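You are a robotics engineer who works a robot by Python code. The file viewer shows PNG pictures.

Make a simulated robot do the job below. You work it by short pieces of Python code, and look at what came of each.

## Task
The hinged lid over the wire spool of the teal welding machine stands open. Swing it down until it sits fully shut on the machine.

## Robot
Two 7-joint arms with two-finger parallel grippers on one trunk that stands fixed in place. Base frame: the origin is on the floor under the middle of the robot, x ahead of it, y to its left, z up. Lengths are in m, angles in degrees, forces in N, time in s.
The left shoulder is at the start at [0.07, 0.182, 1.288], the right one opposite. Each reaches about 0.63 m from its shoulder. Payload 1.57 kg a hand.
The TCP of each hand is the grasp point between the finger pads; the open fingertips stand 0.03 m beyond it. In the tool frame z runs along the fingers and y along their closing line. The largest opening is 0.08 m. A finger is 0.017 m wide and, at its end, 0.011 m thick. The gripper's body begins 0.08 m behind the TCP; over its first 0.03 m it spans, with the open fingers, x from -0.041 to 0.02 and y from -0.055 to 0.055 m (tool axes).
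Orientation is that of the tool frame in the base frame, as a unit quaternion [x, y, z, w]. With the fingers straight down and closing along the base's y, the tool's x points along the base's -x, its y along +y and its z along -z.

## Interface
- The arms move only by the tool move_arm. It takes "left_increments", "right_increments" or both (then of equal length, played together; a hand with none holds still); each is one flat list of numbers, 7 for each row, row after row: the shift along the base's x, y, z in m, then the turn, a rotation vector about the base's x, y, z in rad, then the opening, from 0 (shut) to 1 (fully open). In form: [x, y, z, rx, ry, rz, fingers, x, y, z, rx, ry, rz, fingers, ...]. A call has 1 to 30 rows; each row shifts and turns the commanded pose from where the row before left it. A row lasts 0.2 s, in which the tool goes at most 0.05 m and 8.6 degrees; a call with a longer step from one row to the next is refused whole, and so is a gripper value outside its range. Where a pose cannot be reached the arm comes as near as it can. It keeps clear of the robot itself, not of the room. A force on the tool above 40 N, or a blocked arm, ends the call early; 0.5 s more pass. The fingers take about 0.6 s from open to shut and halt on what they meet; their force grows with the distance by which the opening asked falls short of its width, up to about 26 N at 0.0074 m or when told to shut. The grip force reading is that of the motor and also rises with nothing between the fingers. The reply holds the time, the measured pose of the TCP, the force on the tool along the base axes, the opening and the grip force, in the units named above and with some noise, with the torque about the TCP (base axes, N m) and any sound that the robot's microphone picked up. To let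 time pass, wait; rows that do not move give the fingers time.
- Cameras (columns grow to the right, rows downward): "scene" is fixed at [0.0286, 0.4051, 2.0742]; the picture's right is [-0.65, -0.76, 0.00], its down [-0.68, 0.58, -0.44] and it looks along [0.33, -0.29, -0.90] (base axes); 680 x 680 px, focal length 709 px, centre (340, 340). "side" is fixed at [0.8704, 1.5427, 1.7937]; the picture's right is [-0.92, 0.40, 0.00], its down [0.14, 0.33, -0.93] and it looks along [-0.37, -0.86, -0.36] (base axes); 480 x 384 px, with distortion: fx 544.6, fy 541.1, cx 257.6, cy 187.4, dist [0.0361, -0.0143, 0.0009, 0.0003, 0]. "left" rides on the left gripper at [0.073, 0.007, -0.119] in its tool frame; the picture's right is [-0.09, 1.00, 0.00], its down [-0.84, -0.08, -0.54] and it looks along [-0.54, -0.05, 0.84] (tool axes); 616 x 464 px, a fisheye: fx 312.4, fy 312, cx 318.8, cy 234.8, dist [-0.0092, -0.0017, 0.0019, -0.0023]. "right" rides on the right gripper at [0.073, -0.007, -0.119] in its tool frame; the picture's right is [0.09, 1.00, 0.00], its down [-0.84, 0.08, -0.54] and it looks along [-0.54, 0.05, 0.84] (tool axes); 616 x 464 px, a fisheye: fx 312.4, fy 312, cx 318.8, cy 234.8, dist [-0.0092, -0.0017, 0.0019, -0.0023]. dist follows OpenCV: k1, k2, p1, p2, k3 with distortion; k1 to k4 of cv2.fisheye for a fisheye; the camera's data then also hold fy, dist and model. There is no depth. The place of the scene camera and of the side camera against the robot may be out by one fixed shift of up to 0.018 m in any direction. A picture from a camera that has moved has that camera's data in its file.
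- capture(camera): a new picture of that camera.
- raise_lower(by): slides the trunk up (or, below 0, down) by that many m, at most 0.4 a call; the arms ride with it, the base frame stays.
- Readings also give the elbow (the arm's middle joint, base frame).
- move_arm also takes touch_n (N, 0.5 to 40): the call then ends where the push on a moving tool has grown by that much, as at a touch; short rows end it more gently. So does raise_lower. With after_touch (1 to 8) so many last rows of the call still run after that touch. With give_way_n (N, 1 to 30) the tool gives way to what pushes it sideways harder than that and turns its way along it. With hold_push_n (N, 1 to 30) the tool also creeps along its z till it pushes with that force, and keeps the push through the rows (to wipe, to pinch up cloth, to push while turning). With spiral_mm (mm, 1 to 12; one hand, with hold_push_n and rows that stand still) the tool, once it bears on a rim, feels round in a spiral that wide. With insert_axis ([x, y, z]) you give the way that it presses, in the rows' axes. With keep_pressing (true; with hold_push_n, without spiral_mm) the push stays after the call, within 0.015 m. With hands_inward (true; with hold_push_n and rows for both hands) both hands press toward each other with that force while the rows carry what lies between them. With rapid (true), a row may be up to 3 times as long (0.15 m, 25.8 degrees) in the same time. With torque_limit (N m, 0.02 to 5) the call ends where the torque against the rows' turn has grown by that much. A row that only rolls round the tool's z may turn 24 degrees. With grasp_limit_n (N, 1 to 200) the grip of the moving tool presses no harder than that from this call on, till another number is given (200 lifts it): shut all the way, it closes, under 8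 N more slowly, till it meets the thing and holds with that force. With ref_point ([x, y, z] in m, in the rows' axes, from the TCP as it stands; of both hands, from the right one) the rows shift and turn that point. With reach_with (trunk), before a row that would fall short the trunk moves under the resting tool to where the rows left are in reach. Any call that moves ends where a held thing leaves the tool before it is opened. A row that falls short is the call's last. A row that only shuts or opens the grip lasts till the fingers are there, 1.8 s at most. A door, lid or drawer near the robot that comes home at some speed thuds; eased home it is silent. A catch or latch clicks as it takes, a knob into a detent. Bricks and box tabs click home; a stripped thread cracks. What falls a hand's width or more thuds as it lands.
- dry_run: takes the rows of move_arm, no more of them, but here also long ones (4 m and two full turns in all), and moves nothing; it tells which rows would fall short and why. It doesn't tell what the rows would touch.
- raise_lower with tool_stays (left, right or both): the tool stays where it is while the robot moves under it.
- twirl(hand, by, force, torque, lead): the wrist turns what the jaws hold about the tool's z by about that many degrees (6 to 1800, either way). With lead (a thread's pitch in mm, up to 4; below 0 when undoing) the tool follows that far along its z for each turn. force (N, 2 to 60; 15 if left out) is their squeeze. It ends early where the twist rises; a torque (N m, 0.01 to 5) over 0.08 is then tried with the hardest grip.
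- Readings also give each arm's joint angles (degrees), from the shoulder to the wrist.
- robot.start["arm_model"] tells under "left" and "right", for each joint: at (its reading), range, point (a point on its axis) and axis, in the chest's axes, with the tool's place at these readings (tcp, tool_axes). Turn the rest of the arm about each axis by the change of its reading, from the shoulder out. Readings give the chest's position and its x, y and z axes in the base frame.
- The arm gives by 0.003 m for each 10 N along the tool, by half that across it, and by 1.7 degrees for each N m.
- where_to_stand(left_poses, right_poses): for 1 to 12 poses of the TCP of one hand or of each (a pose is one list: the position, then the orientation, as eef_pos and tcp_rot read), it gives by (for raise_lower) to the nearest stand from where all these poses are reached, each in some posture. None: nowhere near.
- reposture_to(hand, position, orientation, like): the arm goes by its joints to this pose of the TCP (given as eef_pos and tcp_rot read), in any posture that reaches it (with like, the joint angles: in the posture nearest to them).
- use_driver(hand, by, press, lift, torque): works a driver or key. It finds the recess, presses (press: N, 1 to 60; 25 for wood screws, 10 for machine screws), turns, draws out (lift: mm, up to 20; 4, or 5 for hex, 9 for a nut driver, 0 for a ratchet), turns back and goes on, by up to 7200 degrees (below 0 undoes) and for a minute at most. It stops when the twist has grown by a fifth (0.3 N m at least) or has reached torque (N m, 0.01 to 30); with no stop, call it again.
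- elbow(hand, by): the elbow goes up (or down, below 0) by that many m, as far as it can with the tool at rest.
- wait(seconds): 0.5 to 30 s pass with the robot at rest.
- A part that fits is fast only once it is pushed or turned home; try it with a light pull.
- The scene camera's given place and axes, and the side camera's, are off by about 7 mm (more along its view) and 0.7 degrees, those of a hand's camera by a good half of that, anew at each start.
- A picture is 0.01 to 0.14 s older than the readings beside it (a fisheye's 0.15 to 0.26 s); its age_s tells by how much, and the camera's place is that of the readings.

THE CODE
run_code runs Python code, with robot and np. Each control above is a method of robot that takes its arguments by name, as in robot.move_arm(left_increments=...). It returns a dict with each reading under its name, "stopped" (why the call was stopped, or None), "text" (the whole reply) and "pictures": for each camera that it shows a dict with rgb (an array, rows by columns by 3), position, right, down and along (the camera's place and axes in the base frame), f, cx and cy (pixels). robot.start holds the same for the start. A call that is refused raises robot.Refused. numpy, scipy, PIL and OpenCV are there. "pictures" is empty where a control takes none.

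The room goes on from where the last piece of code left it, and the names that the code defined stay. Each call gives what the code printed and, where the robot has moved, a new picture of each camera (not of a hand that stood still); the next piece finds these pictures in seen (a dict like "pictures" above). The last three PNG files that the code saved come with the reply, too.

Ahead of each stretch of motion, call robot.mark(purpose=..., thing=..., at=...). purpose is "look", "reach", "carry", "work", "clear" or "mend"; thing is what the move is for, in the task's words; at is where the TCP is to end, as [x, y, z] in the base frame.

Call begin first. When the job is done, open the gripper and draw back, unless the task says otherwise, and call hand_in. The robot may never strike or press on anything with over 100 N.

Request:
begin()

```text
The code runs in /workdir/runs/start0.
time: 0.0
left_eef_pos: [0.3368, 0.182, 1.3647]
left_tcp_rot: [0.0, 1.0, 0.0, 0.0]
left_contact_force: [-0.6, 0.1, -0.1]
left_moment: [-0.01, 0.01, -0.02]
left_width: 0.0801
left_finger_force: 0.1
left_joint angles: [156.0, 20.6, -133.3, 57.0, -35.0, 115.1, -155.2]
left_elbow: [0.1692, 0.2441, 1.4717]
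right_eef_pos: [0.2599, -0.1828, 0.9809]
right_tcp_rot: [0.001, 1.0, 0.0, -0.001]
right_contact_force: [-0.1, 0.6, 0.0]
right_moment: [0.04, -0.02, 0.02]
right_width: 0.08
right_finger_force: 0.1
right_joint angles: [10.3, 39.4, -26.0, 132.1, 44.9, -115.1, 48.4]
right_elbow: [0.1216, -0.3116, 1.1171]
trunk travel left (down, up): [-0.925, 0.015]
chest position: [0.0022, -0.0009, 1.2879]
chest axes: [[1.0, 0.0, -0.0019], [0.0, 1.0, 0.0002], [0.0019, -0.0002, 1.0]]
at 0 s; pictures: scene, right, left, side
```

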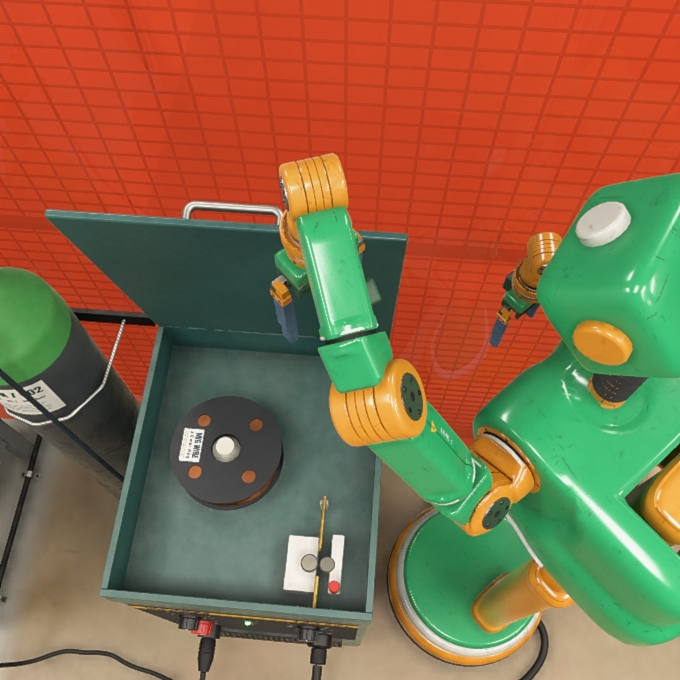

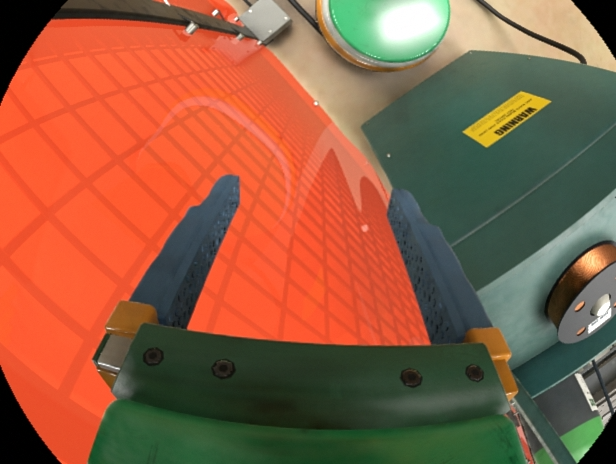

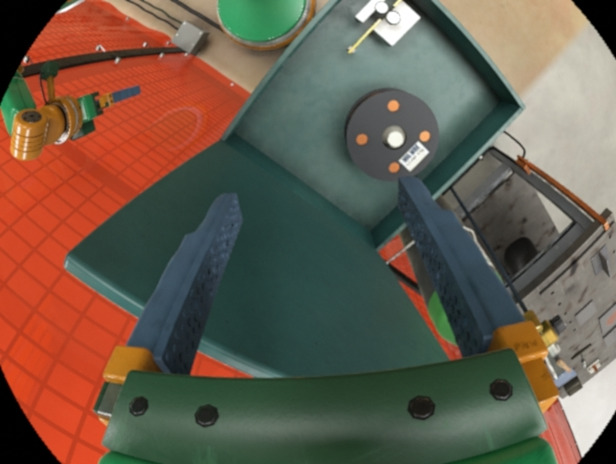

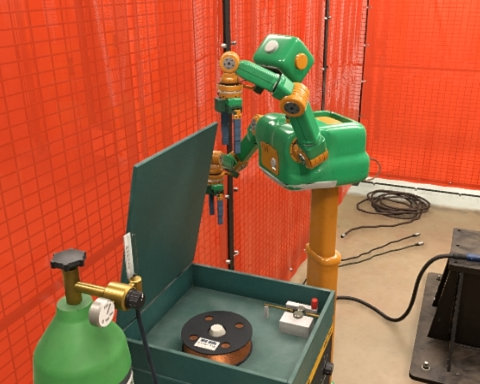

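```python
from PIL import Image
import cv2, os
P=robot.start['pictures']
for k,v in P.items():
    print(k,{a:(b if a!='rgb' else b.shape) for a,b in v.items()})
print({k:v for k,v in robot.start.items() if k not in('pictures','text')})
def up(v,box,s,name):
    im=Image.fromarray(v['rgb']).crop(box)
    im=im.resize((im.width*s,im.height*s),Image.BICUBIC); im.save(name)
up(P['scene'],(20,140,440,400),3,'a.png')
up(P['side'],(100,100,350,384),4,'b.png')
up(P['scene'],(80,300,420,680),3,'c.png')
```

```text
scene {'position': array([0.0286, 0.4051, 2.0742]), 'right': array([-0.6487, -0.761 ,  0.    ]), 'down': array([-0.6835,  0.5826, -0.4398]), 'along': array([ 0.3347, -0.2853, -0.8981]), 'f': 708.9, 'cx': 340.0, 'cy': 340.0, 'age_s': 0.063, 'rgb': (680, 680, 3)}
right {'position': array([ 0.1881, -0.19  ,  1.0991]), 'right': array([-9.170e-02,  9.958e-01,  1.000e-04]), 'down': array([0.837 , 0.0769, 0.5417]), 'along': array([ 0.5394,  0.0497, -0.8406]), 'f': 312.4, 'cx': 318.8, 'cy': 234.8, 'fy': 312.0, 'dist': array([-0.0092, -0.0017,  0.0019, -0.0023]), 'model': 'fisheye', 'age_s': 0.216, 'rgb': (464, 616, 3)}
left {'position': array([0.2623, 0.1871, 1.4844]), 'right': array([0.0916, 0.9958, 0.    ]), 'down': array([ 0.8359, -0.0768,  0.5435]), 'along': array([ 0.5412, -0.0498, -0.8394]), 'f': 312.4, 'cx': 318.8, 'cy': 234.8, 'fy': 312.0, 'dist': array([-0.0092, -0.0017,  0.0019, -0.0023]), 'model': 'fisheye', 'age_s': 0.246, 'rgb': (464, 616, 3)}
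side {'position': array([0.8704, 1.5427, 1.7937]), 'right': array([-0.9166,  0.3998,  0.    ]), 'down': array([ 0.1436,  0.3292, -0.9333]), 'along': array([-0.3732, -0.8554, -0.3591]), 'f': 544.6, 'cx': 257.6, 'cy': 187.4, 'fy': 541.1, 'dist': array([ 0.0361, -0.0143,  0.0009,  0.0003,  0.    ]), 'model': 'radial', 'age_s': 0.08, 'rgb': (384, 480, 3)}
{'stopped': None, 'time': 0.0, 'left_eef_pos': [0.3368, 0.182, 1.3647], 'left_tcp_rot': [0.0, 1.0, 0.0, 0.0], 'left_contact_force': [-0.6, 0.1, -0.1], 'left_moment': [-0.01, 0.01, -0.02], 'left_width': 0.0801, 'left_finger_force': 0.1, 'left_joint angles': [156.0, 20.6, -133.3, 57.0, -35.0, 115.1, -155.2], 'left_elbow': [0.1692, 0.2441, 1.4717], 'right_eef_pos': [0.2599, -0.1828, 0.9809], 'right_tcp_rot': [0.001, 1.0, 0.0, -0.001], 'right_contact_force': [-0.1, 0.6, 0.0], 'right_moment': [0.04, -0.02, 0.02], 'right_width': 0.08, 'right_finger_force': 0.1, 'right_joint angles': [10.3, 39.4, -26.0, 132.1, 44.9, -115.1, 48.4], 'right_elbow': [0.1216, -0.3116, 1.1171], 'trunk travel left (down, up)': [-0.925, 0.015], 'chest position': [0.0022, -0.0009, 1.2879], 'chest axes': [[1.0, 0.0, -0.0019], [0.0, 1.0, 0.0002], [0.0019, -0.0002, 1.0]], 'arm_model': {'left': {'at': [155.97, 20.62, -133.26, 56.97, -35.0, 115.15, -155.19], 'range': [[-66.0, 170.0], [-23.0, 147.0], [-147.0, 147.0], [2.0, 144.0], [-164.0, 164.0], [-115.0, 115.0], [-172.0, 172.0]], 'point': [[0.0675, 0.13, -0.0001], [0.0675, 0.1822, -0.0001], [0.0924, 0.2053, 0.056], [0.1668, 0.2439, 0.1858], [0.2178, 0.2344, 0.2301], [0.3302, 0.1824, 0.289], [0.3305, 0.1824, 0.234]], 'axis': [[0.0, -1.0, 0.0002], [-0.9141, 0.0001, 0.4055], [-0.3795, -0.3524, -0.8555], [0.5678, 0.6414, -0.516], [-0.8193, 0.3794, -0.4299], [0.4192, 0.9079, 0.0022], [-0.0059, 0.0004, 1.0]], 'slides':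 [False, False, False, False, False, False, False], 'tcp': [0.3314, 0.1823, 0.079], 'tool_axes': [[-1.0, -0.0003, -0.0059], [-0.0003, 1.0, -0.0004], [0.0059, -0.0004, -1.0]]}, 'right': {'at': [10.25, 39.41, -26.02, 132.12, 44.92, -115.14, 48.42], 'range': [[-66.0, 170.0], [-23.0, 147.0], [-147.0, 147.0], [2.0, 144.0], [-164.0, 164.0], [-115.0, 115.0], [-172.0, 172.0]], 'point': [[0.0675, -0.1296, 0.0], [0.0675, -0.1818, 0.0], [0.0766, -0.2234, -0.0498], [0.1188, -0.3129, -0.1685], [0.1738, -0.2747, -0.1553], [0.256, -0.1818, -0.0969], [0.2562, -0.1819, -0.1519]], 'axis': [[0.0, -1.0, 0.0002], [-0.9837, 0.0, -0.1798], [0.139, -0.635, -0.7599], [0.3288, -0.6942, 0.6402], [0.5997, 0.6772, 0.4263], [0.748, -0.6637, 0.0022], [0.0027, -0.0003, -1.0]], 'slides': [False, False, False, False, False, False, False], 'tcp': [0.2566, -0.1819, -0.3069], 'tool_axes': [[-1.0, 0.0001, -0.0027], [0.0001, 1.0, -0.0003], [0.0027, -0.0003, -1.0]]}}}
at 0 s; pictures: a.png, b.png, c.png
```

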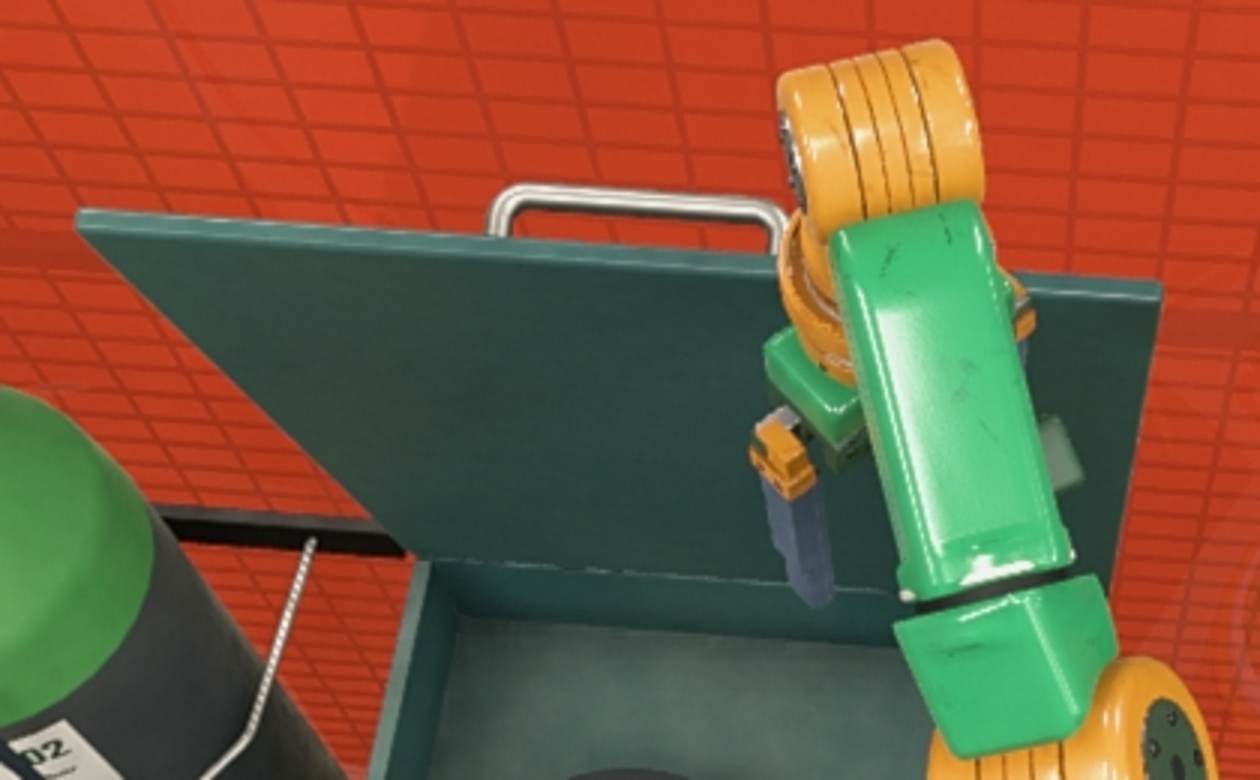

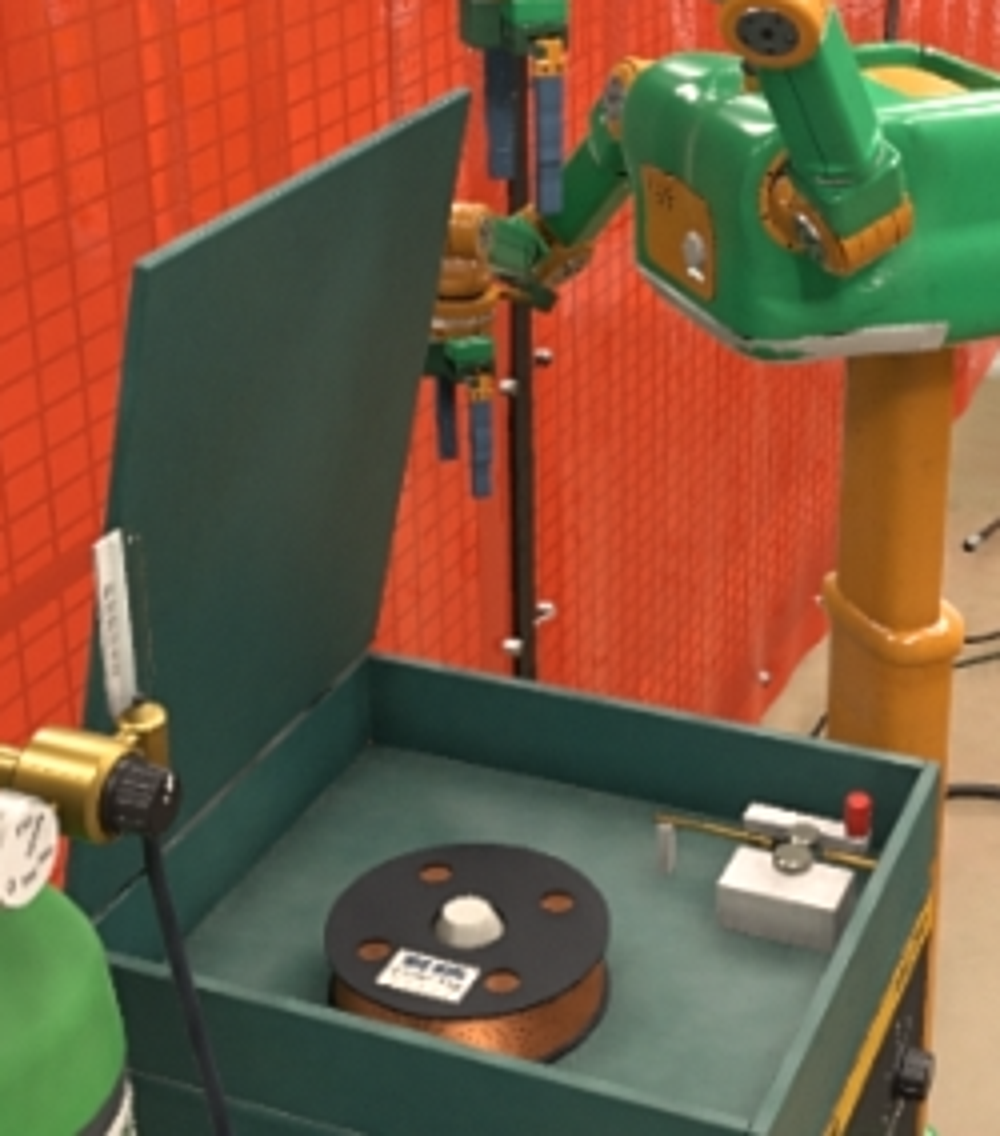

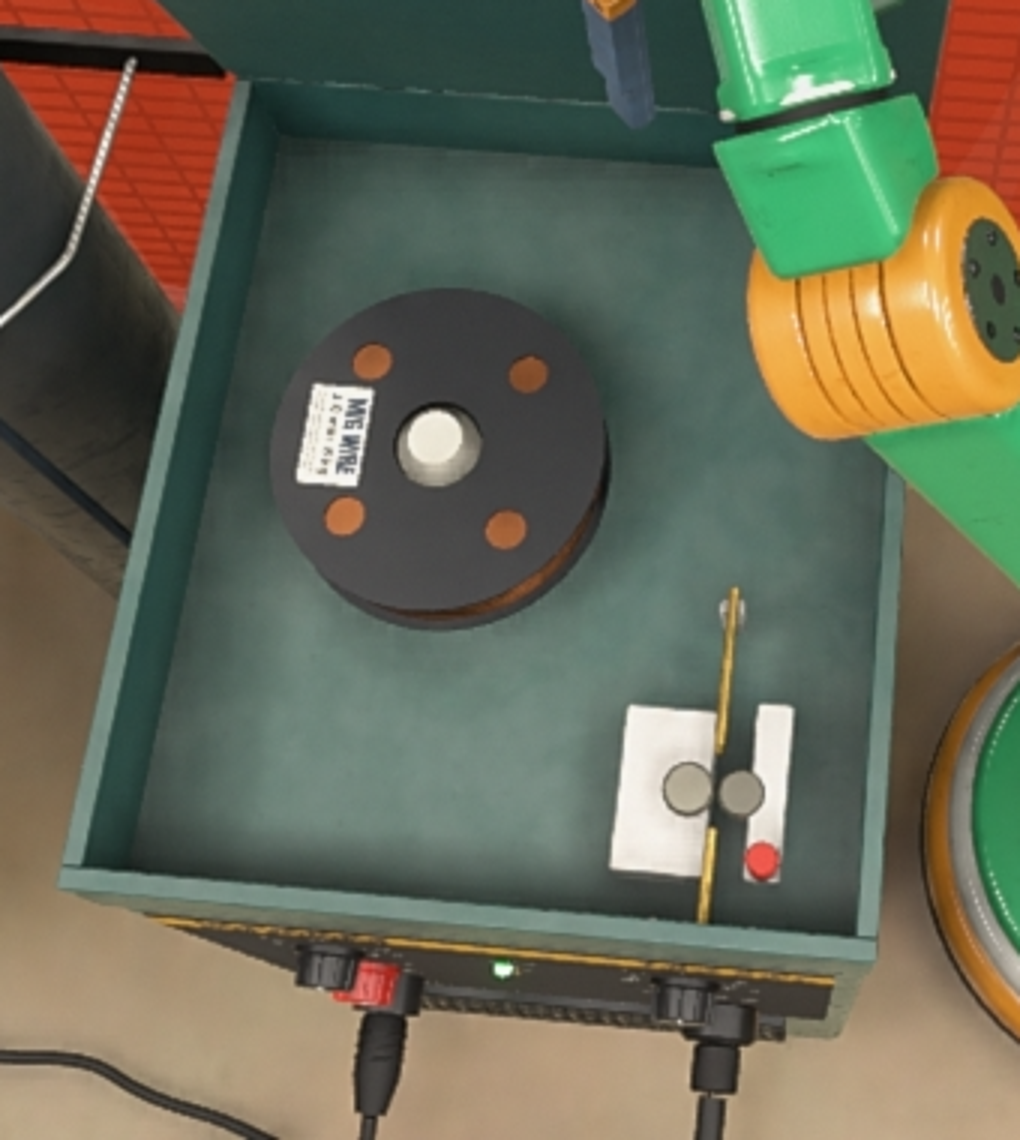

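```python
def Kof(v): return np.array([[v['f'],0,v['cx']],[0,v.get('fy',v['f']),v['cy']],[0,0,1.]])
def Rof(v): return np.array([v['right'],v['down'],v['along']],float)
def ray(v,uv):
    p=np.array([[uv]],float)
    m=v.get('model')
    if m=='fisheye': n=cv2.fisheye.undistortPoints(p,Kof(v),np.array(v['dist'],float))[0,0]
    elif m=='radial': n=cv2.undistortPoints(p,Kof(v),np.array(v['dist'],float))[0,0]
    else: n=np.array([(uv[0]-v['cx'])/v['f'],(uv[1]-v['cy'])/v['f']])
    d=Rof(v).T@np.array([n[0],n[1],1]); return np.array(v['position'],float),d/np.linalg.norm(d)
def proj(v,X):
    X=np.atleast_2d(np.array(X,float)); c=(X-v['position'])@Rof(v).T
    m=v.get('model')
    if m=='fisheye':
        r=np.hypot(c[:,0],c[:,1]); th=np.arctan2(r,c[:,2]); k=v['dist']
        td=th*(1+k[0]*th**2+k[1]*th**4+k[2]*th**6+k[3]*th**8)
        return np.c_[v['cx']+v['f']*td*c[:,0]/r, v['cy']+v['fy']*td*c[:,1]/r]
    d=np.array(v['dist'],float) if m=='radial' else np.zeros(5)
    return cv2.projectPoints(c,np.zeros(3),np.zeros(3),Kof(v),d)[0][:,0]
def tri(obs):
    A=np.zeros((3,3));b=np.zeros(3);rs=[ray(v,uv) for v,uv in obs]
    for o,d in rs:
        M=np.eye(3)-np.outer(d,d);A+=M;b+=M@o
    X=np.linalg.solve(A,b)
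    return X,[round(float(np.linalg.norm(np.cross(X-o,d))),4) for o,d in rs]
np.set_printoptions(precision=4,suppress=True)
sc,sd,lf,rt=P['scene'],P['side'],P['left'],P['right']
print('A in',tri([(sc,(45.7,215.3)),(sd,(136.75,167))]))
print('B in',tri([(sc,(407.3,239.7)),(sd,(217.5,123))]))
print('B in',tri([(sc,(407.3,239.7)),(sd,(217.5,123)),(lf,(68,256))]))
print('FR',tri([(sc,(372.3,620)),(sd,(334.5,291))]))
print('FL',tri([(sc,(100,595.3)),(sd,(291,384)),(lf,(524,106))]))
print('BL',tri([(sc,(159,327)),(lf,(378,248))]))
print('BR',tri([(sd,(193,263)),(lf,(222,139))]))
up(lf,(0,0,616,464),2,'a.png'); up(rt,(300,0,616,464),3,'b.png')
```

```text
A in (array([0.6458, 0.3423, 1.3828]), [0.0057, 0.0057])
B in (array([0.3393, 0.0384, 1.3858]), [0.0063, 0.0063])
B in (array([0.3371, 0.0369, 1.3819]), [0.0036, 0.0096, 0.0065])
FR (array([0.0692, 0.3045, 0.889 ]), [0.0021, 0.0021])
FL (array([0.3694, 0.615 , 0.8886]), [0.0074, 0.0095, 0.0156])
BL (array([0.6802, 0.2784, 0.9258]), [0.0097, 0.0097])
BR (array([ 0.4109, -0.0267,  0.8904]), [0.012, 0.012])
at 0 s; pictures: a.png, b.png
```

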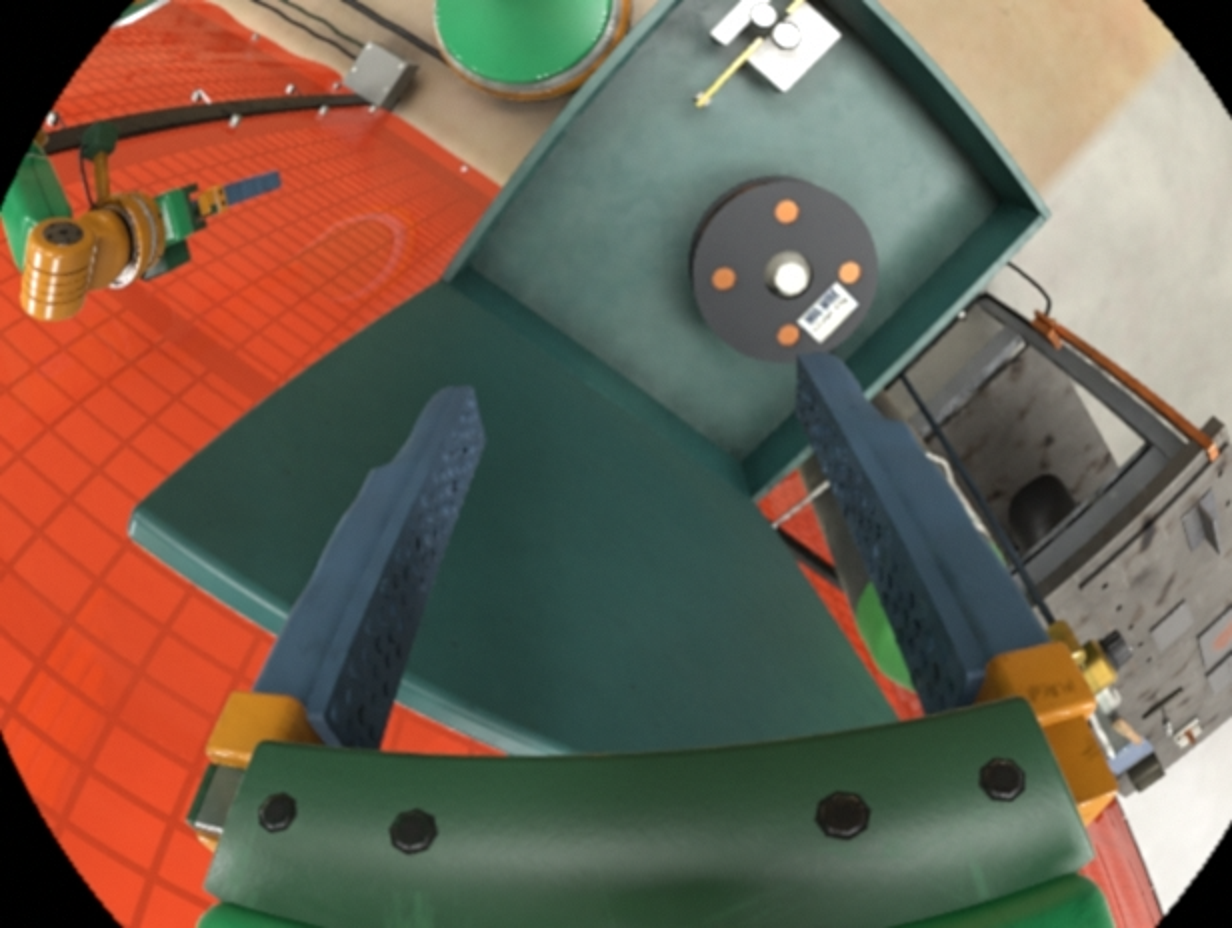

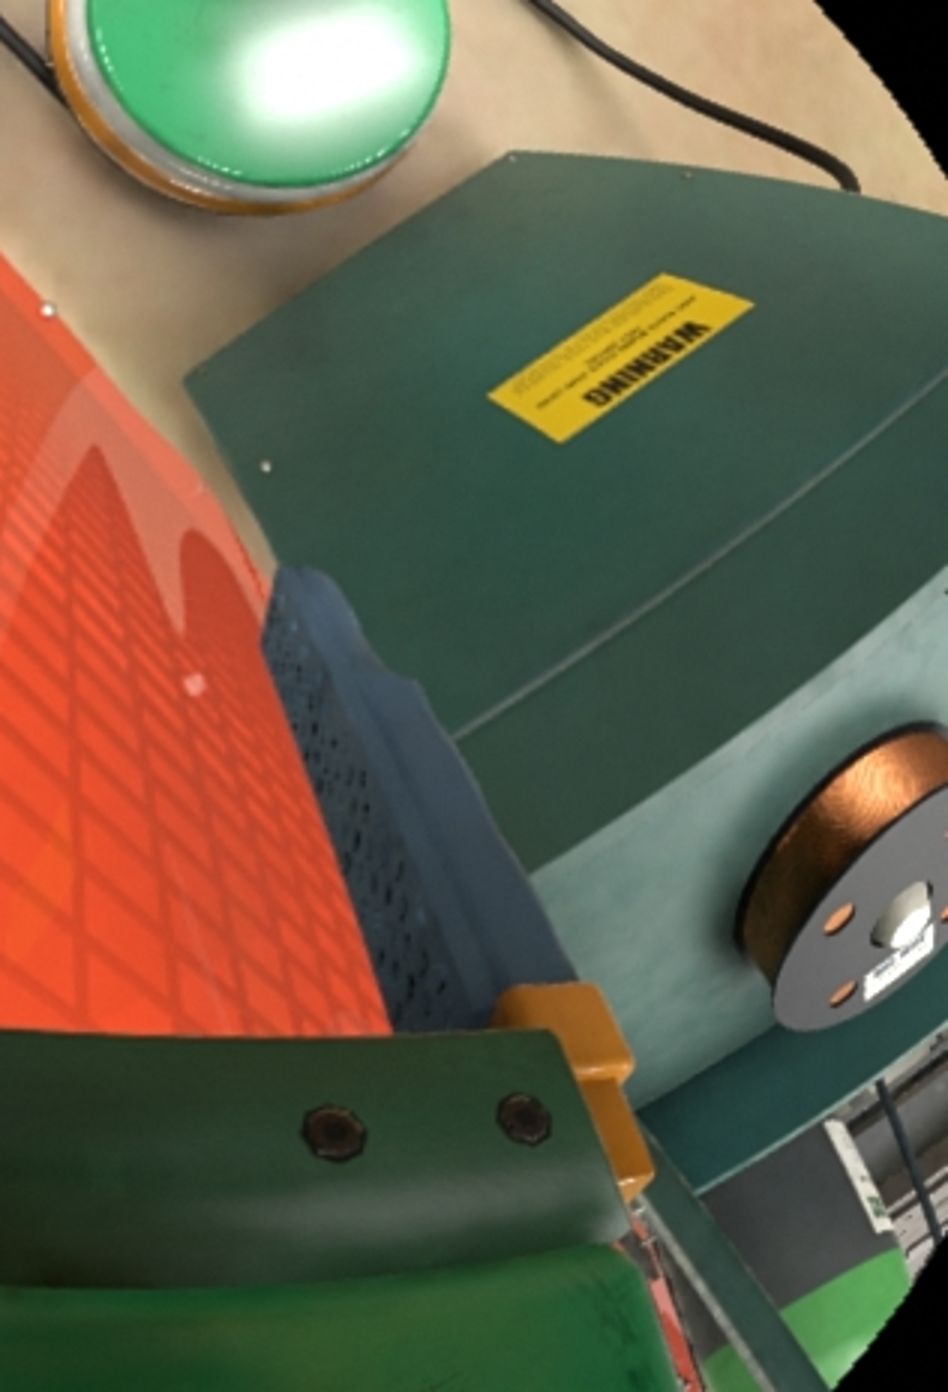

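```python
def avg(cam,n=6):
    vs=[robot.capture(camera=cam)['pictures'][cam] for _ in range(n)]
    v=dict(vs[0]); v['rgb']=np.mean([x['rgb'].astype(float) for x in vs],0).round().astype(np.uint8); return v
sc,sd,lf=avg('scene',3),avg('side',3),avg('left',3)
from PIL import ImageDraw
def tiles(items,name,h=16,s=10,cols=4,gamma=0.7,marks=None):
    W=2*h*s; rows=(len(items)+cols-1)//cols
    out=Image.new('RGB',(cols*W,rows*W))
    for i,(v,(x,y)) in enumerate(items):
        x=int(round(x));y=int(round(y))
        a=(255*(v['rgb']/255.)**gamma).astype(np.uint8)
        im=Image.fromarray(a).crop((x-h,y-h,x+h,y+h)).resize((W,W),Image.BICUBIC)
        d=ImageDraw.Draw(im)
        for k in range(-h,h):
            if (x+k)%5==0: d.line([((k+h)*s,0),((k+h)*s,8)],fill='yellow'); d.text(((k+h)*s+2,8),str(x+k),fill='yellow')
            if (y+k)%5==0: d.line([(0,(k+h)*s),(8,(k+h)*s)],fill='yellow'); d.text((10,(k+h)*s-4),str(y+k),fill='yellow')
        d.rectangle([0,0,W-1,W-1],outline='white')
        out.paste(im,((i%cols)*W,(i//cols)*W))
    out.save(name)
tiles([(sc,(46,213)),(sc,(407,237)),(sc,(159,327)),(sc,(100,595)),(sc,(372,620)),(sc,(190,210)),(sc,(275,213)),(sc,(292,335)),(sc,(496,341)),(sc,(225,446)),(sc,(334,587)),(sc,(325,498))],'a.png')
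tiles([(sd,(135,166)),(sd,(217,123)),(sd,(193,263)),(sd,(334,291)),(sd,(291,375)),(sd,(232,146)),(sd,(216,216)),(sd,(217,328)),(sd,(314,301)),(sd,(264,305)),(sd,(124,330))],'b.png')
tiles([(lf,(68,261)),(lf,(222,139)),(lf,(378,248)),(lf,(522,106)),(lf,(395,138)),(lf,(351,50)),(lf,(132,92)),(lf,(229,200)),(lf,(410,183))],'c.png')
```

```text
at 0 s; pictures: a.png, b.png, c.png
```

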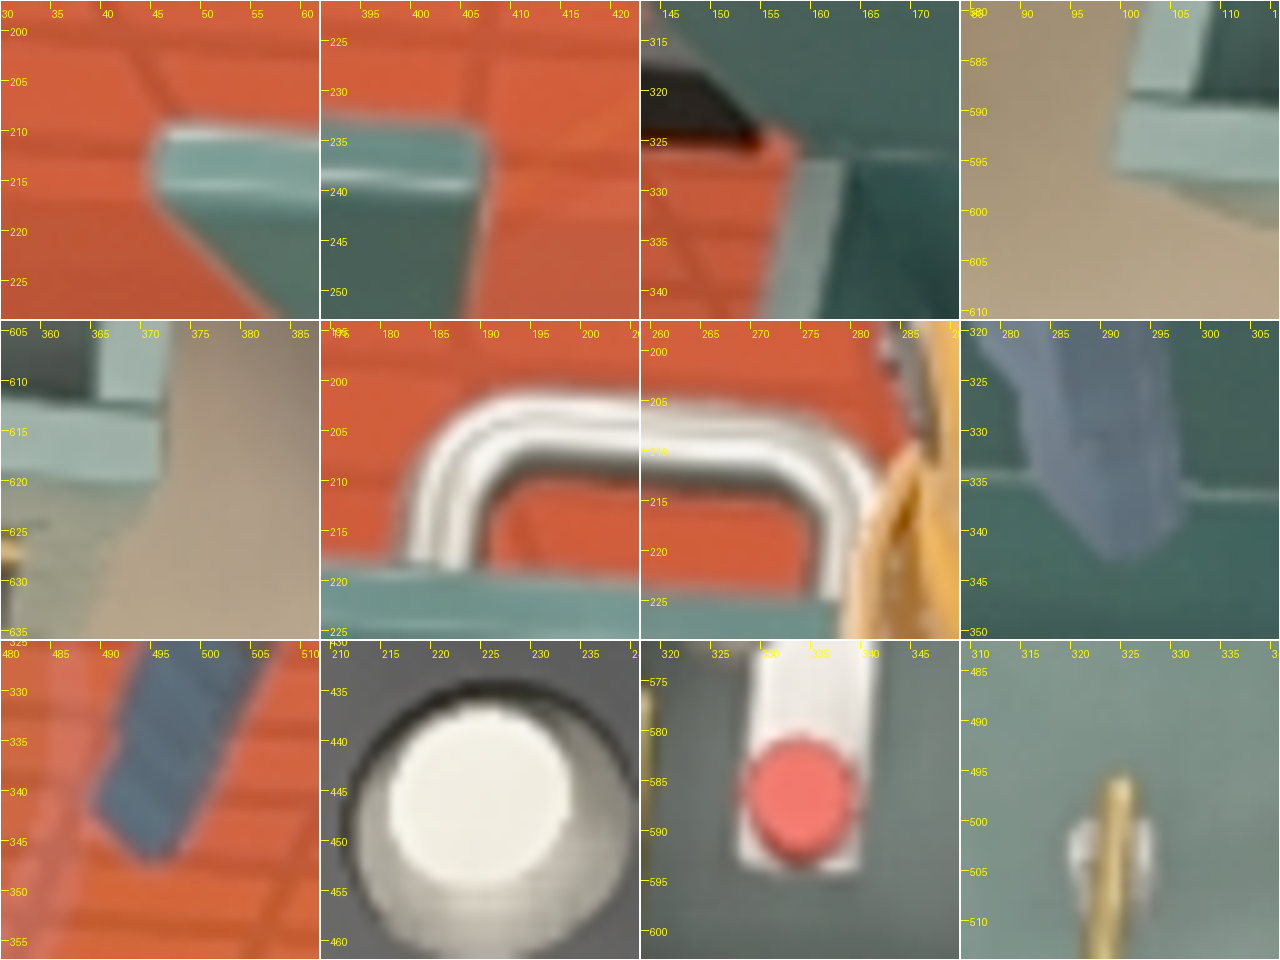

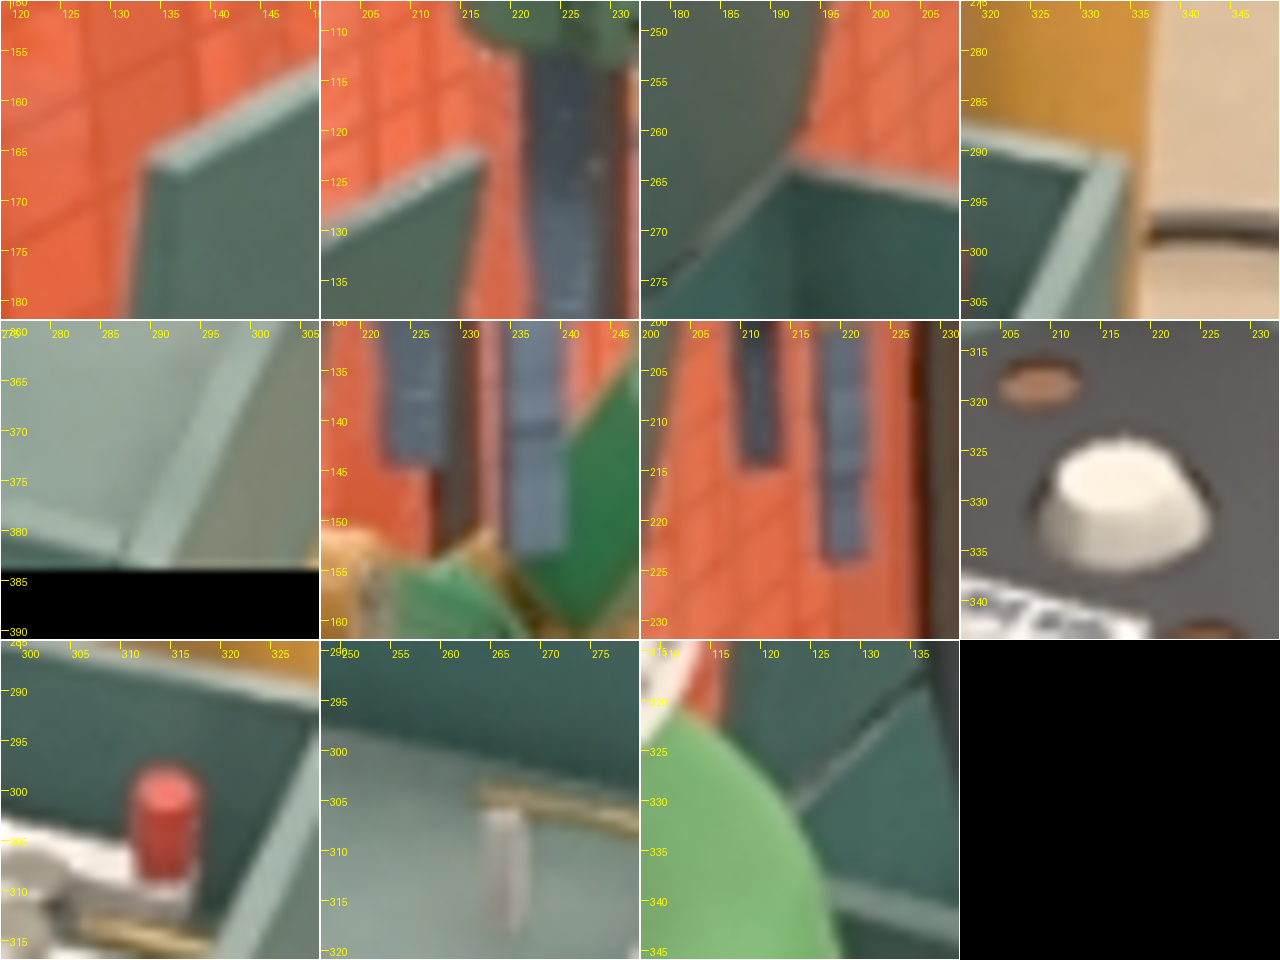

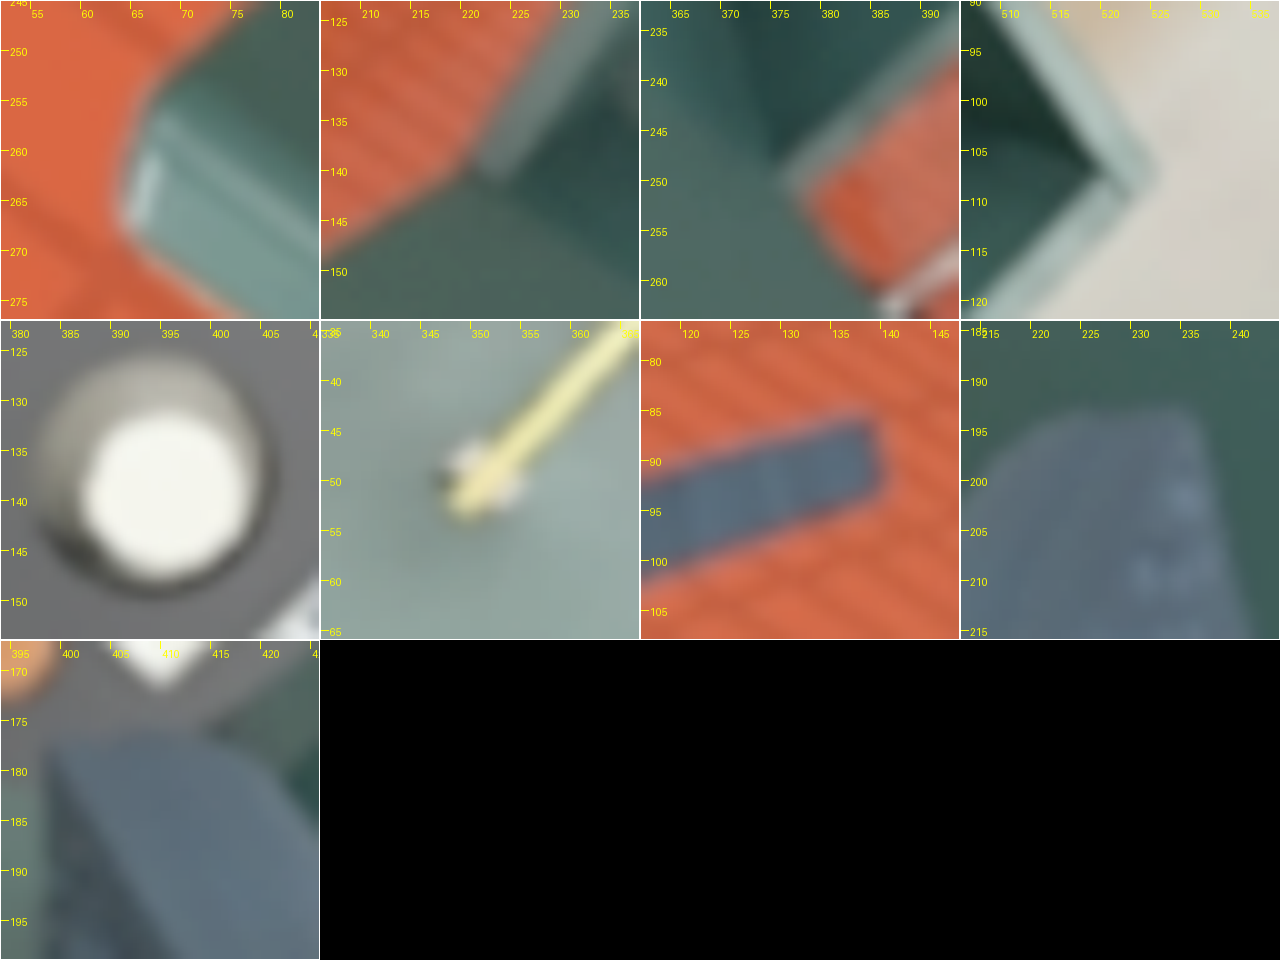

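```python
from scipy.optimize import least_squares
from scipy.spatial.transform import Rotation as Rot
def pert(v,d):
    w=dict(v); R=Rot.from_rotvec(d[3:]).as_matrix()
    w['position']=np.array(v['position'])+d[:3]
    for k in('right','down','along'): w[k]=R@np.array(v[k])
    return w
Z=np.array([0,0,1.])
def model(p):
    O=p[:3];yaw,W,D,L,th,T=p[3:9]
    u=np.array([np.cos(yaw),np.sin(yaw),0]);w=np.cross(Z,u)
    r=np.cos(th)*w+np.sin(th)*Z;n=-np.sin(th)*w+np.cos(th)*Z
    return O,u,w,r,n,W,D,L,T
Lp=np.array(robot.start['left_eef_pos']);Rp=np.array(robot.start['right_eef_pos'])
def res(p,show=False):
    O,u,w,r,n,W,D,L,T=model(p)
    a,b,c=pert(sc,p[9:15]),pert(sd,p[15:21]),pert(lf,p[21:27])
    hub,red,wire=p[27:30],p[30:33],p[33:36]
    hr,hn,hw=p[36:39]
    ob=[(a,O+W*u+L*r,(44.3,216.5),1),(a,O+W*u+L*r+T*n,(45.3,209),1),(a,O+L*r,(407.6,240.7),1),(a,O+L*r+T*n,(407.6,233.3),1),
        (a,O+W*u+0.005*w,(158.6,326.6),2),(a,O+W*u+D*w,(99,596.3),.7),(a,O+D*w,(372,620.3),.7),
        (a,hub,(225,445.6),.5),(a,red,(334,586.2),.5),(a,wire,(325,496),.7),
        (a,Lp+[0,.0455,-.03],(291.5,337),1.5),(a,Rp+[0,.0455,-.03],(494,343),1.5),
        (b,O+W*u+L*r,(136.8,167.2),.7),(b,O+W*u+L*r+T*n,(133.3,166.2),.7),(b,O+L*r,(218,122.5),.7),
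        (b,O+0.005*w,(193,262.3),1.5),(b,O+D*w,(335,290.5),.7),(b,O+W*u+D*w,(290.7,386),1.5),
        (b,hub,(216.7,327.6),.5),(b,red,(314.6,299.8),.5),(b,wire,(263.5,304.3),.7),
        (b,Lp+[0,.0455,-.03],(237.6,153),.8),(b,Lp+[0,-.0455,-.03],(225.5,144.3),.8),
        (b,Rp+[0,.0455,-.03],(220.3,224),.8),(b,Rp+[0,-.0455,-.03],(212,214.7),.8),
        (c,O+L*r,(66.5,254.5),1.5),(c,O+L*r+T*n,(62.8,268),1.5),(c,O+0.005*w,(220,139.8),2),(c,O+W*u+0.005*w,(378.3,252.3),2),
        (c,O+W*u+D*w,(526,107.5),.7),(c,hub,(395.5,139.3),.5),(c,wire,(349,52.7),.7),(c,Rp+[0,.0455,-.03],(140,89.3),1)]
    e=[(proj(v,X)[0]-uv)/s for v,X,uv,s in ob]
    # handle: bar centre line and posts in the scene picture
    H=O+hr*r+hn*n+W/2*u
    def dl(X1,X2,uv):
        q=proj(a,[X1,X2]);t=q[1]-q[0];t/=np.linalg.norm(t);d=np.array(uv)-q[0];return t[0]*d[1]-t[1]*d[0]
    eh=[dl(H,H+.05*u,(200,205.7))/.4,dl(H,H+.05*u,(265,209.8))/.4,dl(H+hw*u,H+hw*u-.03*n,(186.2,217))/.5,dl(H-hw*u,H-hw*u-.03*n,(280.3,222))/.7]
    if show: print(np.round([x*o[3] for x,o in zip(e,ob)],1).tolist(),eh)
    pr=np.r_[p[9:12]/.008,p[12:15]/.008,p[15:18]/.008,p[18:21]/.008,p[21:24]/.003,p[24:27]/.005,(L-D)/.006]
    return np.r_[np.concatenate(e),eh,pr]
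p0=np.r_[.41,-.027,.89,.78,.43,.49,.5,1.38,.01,np.zeros(18),.45,.35,.88,.13,.29,.85,.23,.24,.85,.45,.05,.06]
S=least_squares(res,p0,x_scale=.01);p=S.x;res(p,True)
sig=np.sqrt(np.diag(np.linalg.inv(S.jac.T@S.jac)))
print(S.cost);print(p[:9],np.degrees(p[[3,7]]));print(sig[:9]);print(p[9:27].reshape(3,6));print(p[27:36]);print('handle',p[36:],sig[36:])
O,u,w,r,n,W,D,L,T=model(p);print(O+p[36]*r+p[37]*n+W/2*u, O+L*r+W/2*u)
```

```text
[[-0.2, -0.0], [0.2, 0.1], [0.1, -0.2], [0.6, -0.4], [-0.6, -1.6], [0.1, 0.1], [0.2, 0.0], [-0.1, -0.0], [-0.0, -0.0], [0.0, 0.1], [-1.4, 1.4], [-0.4, 0.2], [0.0, 0.0], [-0.1, -0.4], [-0.0, -0.1], [-0.7, -0.1], [0.1, 0.4], [1.3, -1.7], [0.1, -0.0], [0.1, 0.0], [-0.0, -0.1], [-0.2, 0.8], [0.1, 0.6], [-0.0, -0.2], [-0.1, -0.4], [0.7, -0.0], [0.9, -0.6], [-0.1, -0.0], [-0.6, -0.0], [0.3, 0.4], [-0.1, -0.1], [-0.0, 0.1], [-0.9, -0.2]] [np.float64(-0.158067275649042), np.float64(0.1574906439910967), np.float64(-4.554452370797435e-09), np.float64(-6.3026577607721336e-09)]
15.217161360553163
[ 0.4073 -0.0252  0.8845  0.789   0.4381  0.4943  0.5082  1.3503  0.0096] [45.2057 77.3684]
[0.0022 0.0025 0.0029 0.0039 0.0023 0.0032 0.0031 0.0058 0.0009]
[[-0.01    0.0094  0.0094  0.007   0.0014  0.006 ]
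 [-0.0084  0.0006 -0.0038  0.0073  0.0029 -0.0055]
 [ 0.0028  0.0033 -0.0054  0.0007 -0.0014 -0.004 ]]
[0.4443 0.3309 0.8662 0.1351 0.336  0.8803 0.2637 0.2495 0.8458]
handle [0.464  0.0458 0.0599] [0.0046 0.0018 0.0007]
[0.5213 0.1703 1.3473] [0.4828 0.2085 1.3804]
at 0 s; pictures: none, as the robot has not moved
```

```python
AM=robot.start['arm_model']['left']
q0=np.radians(AM['at']);lim=np.radians(AM['range']);pts=np.array(AM['point']);axs=np.array(AM['axis']);axs/=np.linalg.norm(axs,axis=1)[:,None]
CP=np.array(robot.start['chest position']);CA=np.array(robot.start['chest axes'])
tcp0=np.array(AM['tcp']);TA=np.array(AM['tool_axes']).T
def rv(a,t):
    K=np.array([[0,-a[2],a[1]],[a[2],0,-a[0]],[-a[1],a[0],0]]);return np.eye(3)+np.sin(t)*K+(1-np.cos(t))*K@K
def fk(q,dz=0):
    R=np.eye(3);t=np.zeros(3);J=[]
    for i in range(7):
        J.append(R@pts[i]+t)
        Ri=rv(axs[i],q[i]-q0[i]);t=t+R@(pts[i]-Ri@pts[i]);R=R@Ri
    c=CP+[0,0,dz]
    return c+CA.T@(R@tcp0+t),CA.T@R@TA,c+np.array(J)@CA
print(fk(q0))
print('upper',np.linalg.norm(pts[3]-pts[1]),'fore',np.linalg.norm(pts[5]-pts[3]),'hand',np.linalg.norm(tcp0-pts[5]))
for e in (2,10,20,30,40,57):
    q=q0.copy();q[3]=np.radians(e);J=fk(q)[2];print(e,np.linalg.norm(J[5]-J[1]))
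th0=p[7];hr,hn=p[36],p[37]
def rn(th): return np.cos(th)*w+np.sin(th)*Z,-np.sin(th)*w+np.cos(th)*Z
def gpose(th,phi,a,du=0,back=0.0,s=1):
    r,n=rn(th);d=-np.cos(phi)*r-np.sin(phi)*n
    z=np.cos(a)*d+np.sin(a)*u;x=s*(-np.cos(a)*u+np.sin(a)*d);y=np.cross(z,x)
    return O+hr*r+hn*n+(W/2+du)*u-back*z,np.c_[x,y,z]
SH=fk(q0)[2][1]
for phi in(0,10,20,30):
    for a in(20,30,40,50,60):
        o=[]
        for th in (77.4,60,40,20,0):
            X,R=gpose(np.radians(th),np.radians(phi),np.radians(a),-0.015,0.008)
            o.append(np.linalg.norm(X-0.21*R[:,2]-SH))
        print(phi,a,np.round(o,3))
```

```text
(array([0.3338, 0.1814, 1.3663]), array([[-1.    , -0.0003,  0.004 ],
       [-0.0003,  1.    , -0.0002],
       [-0.004 , -0.0002, -1.    ]]), array([[0.0697, 0.1291, 1.2877],
       [0.0697, 0.1813, 1.2877],
       [0.0947, 0.2044, 1.3438],
       [0.1694, 0.243 , 1.4734],
       [0.2204, 0.2335, 1.5176],
       [0.3329, 0.1814, 1.5763],
       [0.3331, 0.1815, 1.5213]]))
upper 0.21960462199143257 fore 0.20281037941880586 hand 0.2100034523525744
2 0.42074802615458334
10 0.42233839675202106
20 0.4214374989628025
30 0.4173343305212534
40 0.41006027171275644
57 0.3905865267138817
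0 20 [0.444 0.311 0.249 0.343 0.507]
0 30 [0.42  0.28  0.211 0.314 0.484]
0 40 [0.399 0.252 0.174 0.286 0.461]
0 50 [0.379 0.228 0.139 0.261 0.438]
0 60 [0.363 0.21  0.109 0.239 0.418]
10 20 [0.47  0.331 0.248 0.322 0.481]
10 30 [0.446 0.301 0.21  0.293 0.459]
10 40 [0.422 0.273 0.173 0.265 0.437]
10 50 [0.4   0.247 0.137 0.241 0.418]
10 60 [0.38  0.226 0.108 0.223 0.401]
20 20 [0.494 0.351 0.249 0.301 0.453]
20 30 [0.469 0.321 0.212 0.271 0.431]
20 40 [0.444 0.292 0.174 0.244 0.412]
20 50 [0.42  0.265 0.139 0.222 0.396]
20 60 [0.396 0.241 0.109 0.207 0.383]
30 20 [0.516 0.37  0.253 0.28  0.424]
30 30 [0.49  0.341 0.215 0.25  0.403]
30 40 [0.464 0.311 0.178 0.223 0.386]
30 50 [0.437 0.282 0.143 0.203 0.373]
30 60 [0.411 0.256 0.114 0.191 0.365]
at 0 s; pictures: none, as the robot has not moved
```

```python
def boxdist(X,th):
    r,n=rn(th);c=np.c_[(X-O)@u,(X-O)@r,(X-O)@n]
    d=np.maximum(np.maximum(-c,c-[W,L,T]),0);dl=np.linalg.norm(d,axis=1)
    c=np.c_[(X-O)@u,(X-O)@w,-(X-O)@Z];d=np.maximum(np.maximum(-c,c-[W,D,1]),0)
    return np.minimum(dl,np.linalg.norm(d,axis=1))
def armpts(J):
    s=np.linspace(0,1,6)[:,None];return np.r_[J[1]+s*(J[3]-J[1]),J[3]+s*(J[5]-J[3])]
def ik(X,R,qi,dz=0,th=None):
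    def f(q):
        x,Rr,J=fk(q,dz)
        m=np.minimum(q-lim[:,0],lim[:,1]-q)
        return np.r_[(x-X)*1000,Rot.from_matrix(Rr@R.T).as_rotvec()*200,(q-qi)*.5,np.maximum(0,.25-m)*4]
    s=least_squares(f,np.clip(qi,lim[:,0]+1e-3,lim[:,1]-1e-3),bounds=(lim[:,0],lim[:,1]),max_nfev=60)
    return s.x,np.linalg.norm(s.fun[:6])
def sweep(phi0,phi1,a,du,dzf=lambda t:0,show=True):
    q=q0.copy();X0,R0,_=fk(q0);X1,R1=gpose(th0,np.radians(phi0),np.radians(a),du,.008)
    for s in np.linspace(0,1,6)[1:]:
        q,e=ik(X0+s*(X1-X0)+Z*.08*np.sin(np.pi*s),Rot.from_rotvec(s*Rot.from_matrix(R1@R0.T).as_rotvec()).as_matrix()@R0,q)
    for s in np.linspace(0,1,12):
        th=th0*(1-s);X,R=gpose(th,np.radians(phi0+s*(phi1-phi0)),np.radians(a),du,.008)
        q,e=ik(X,R,q,dzf(s));J=fk(q,dzf(s))[2]
        print('%5.1f e%5.1f'%(np.degrees(th),e),np.round(np.degrees(q)).astype(int),'elb',J[3].round(2),'wr',J[5].round(2),'clr %.3f'%boxdist(armpts(J),th).min())
print('rigid');sweep(10,10,45,-.02)
print('slip');sweep(10,50,45,-.02)
```

```text
rigid
 77.4 e  0.0 [ 137   -4 -133   41  -72   90 -105] elb [0.23 0.15 1.44] wr [0.39 0.05 1.5 ] clr 0.099
 70.3 e  0.0 [ 153   17 -133   82  -76   80  -85] elb [0.18 0.23 1.47] wr [0.34 0.1  1.49] clr 0.120
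 63.3 e  0.0 [ 156   40 -125  108  -89   85  -73] elb [0.15 0.31 1.45] wr [0.29 0.16 1.47] clr 0.125
 56.3 e  0.0 [ 156   63 -119  127  -98   91  -69] elb [0.13 0.37 1.39] wr [0.24 0.21 1.44] clr 0.124
 49.2 e  0.0 [ 156   89 -114  142 -106   96  -75] elb [0.09 0.4  1.31] wr [0.19 0.25 1.4 ] clr 0.102
 42.2 e 14.8 [ 152  116 -105  144 -106   93  -95] elb [0.04 0.39 1.22] wr [0.16 0.31 1.36] clr 0.092
 35.2 e 11.7 [ 127  142  -95  144 -102   65 -115] elb [-0.06  0.33  1.19] wr [0.11 0.35 1.3 ] clr 0.118
 28.1 e  0.0 [  60  144 -103  139  -93  -12 -122] elb [-0.08  0.33  1.37] wr [0.08 0.37 1.24] clr 0.125
 21.1 e  0.0 [  59  132 -122  123 -110  -36 -109] elb [-0.05  0.36  1.35] wr [0.05 0.39 1.17] clr 0.125
 14.1 e  0.0 [  42  105 -133  102  -97  -73 -109] elb [0.03 0.4  1.31] wr [0.03 0.42 1.1 ] clr 0.125
  7.0 e  0.0 [  20   76 -132   74  -78  -99  -96] elb [0.08 0.39 1.22] wr [0.01 0.43 1.03] clr 0.125
  0.0 e  2.2 [  -7   43 -126   13  -54  -97  -65] elb [0.04 0.32 1.12] wr [0.   0.44 0.96] clr 0.125
slip
 77.4 e  0.0 [ 137   -4 -133   41  -72   90 -105] elb [0.23 0.15 1.44] wr [0.39 0.05 1.5 ] clr 0.099
 70.3 e  0.0 [ 151   14 -133   79  -75   83  -89] elb [0.19 0.22 1.47] wr [0.35 0.1  1.49] clr 0.120
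 63.3 e  0.0 [ 156   33 -128  102  -85   86  -79] elb [0.16 0.29 1.46] wr [0.3  0.14 1.47] clr 0.127
 56.3 e  0.0 [ 156   54 -122  121  -94   94  -75] elb [0.14 0.35 1.42] wr [0.26 0.19 1.45] clr 0.129
 49.2 e  0.0 [ 156   75 -118  136 -101  100  -77] elb [0.11 0.39 1.35] wr [0.22 0.23 1.41] clr 0.100
 42.2 e  7.0 [ 145   97 -105  144 -107  103  -89] elb [0.07 0.4  1.28] wr [0.19 0.27 1.38] clr 0.092
 35.2 e 19.7 [ 140  121 -101  144 -110   95 -109] elb [0.01 0.38 1.21] wr [0.16 0.32 1.34] clr 0.101
 28.1 e 14.3 [ 114  142  -98  144 -113   62 -121] elb [-0.07  0.33  1.22] wr [0.12 0.35 1.28] clr 0.147
 21.1 e  0.0 [  77  144 -109  141 -148   20  -88] elb [-0.09  0.33  1.32] wr [0.09 0.35 1.23] clr 0.153
 14.1 e  0.0 [  88  144 -127  127 -151    8  -97] elb [-0.1   0.32  1.28] wr [0.07 0.38 1.17] clr 0.157
  7.0 e  0.0 [  99  141 -142  111 -141   -5 -112] elb [-0.09  0.33  1.25] wr [0.05 0.39 1.11] clr 0.160
  0.0 e 31.4 [ 104  140 -147  102 -164   -8  -88] elb [-0.08  0.33  1.23] wr [0.05 0.4  1.09] clr 0.200
at 0 s; pictures: none, as the robot has not moved
```

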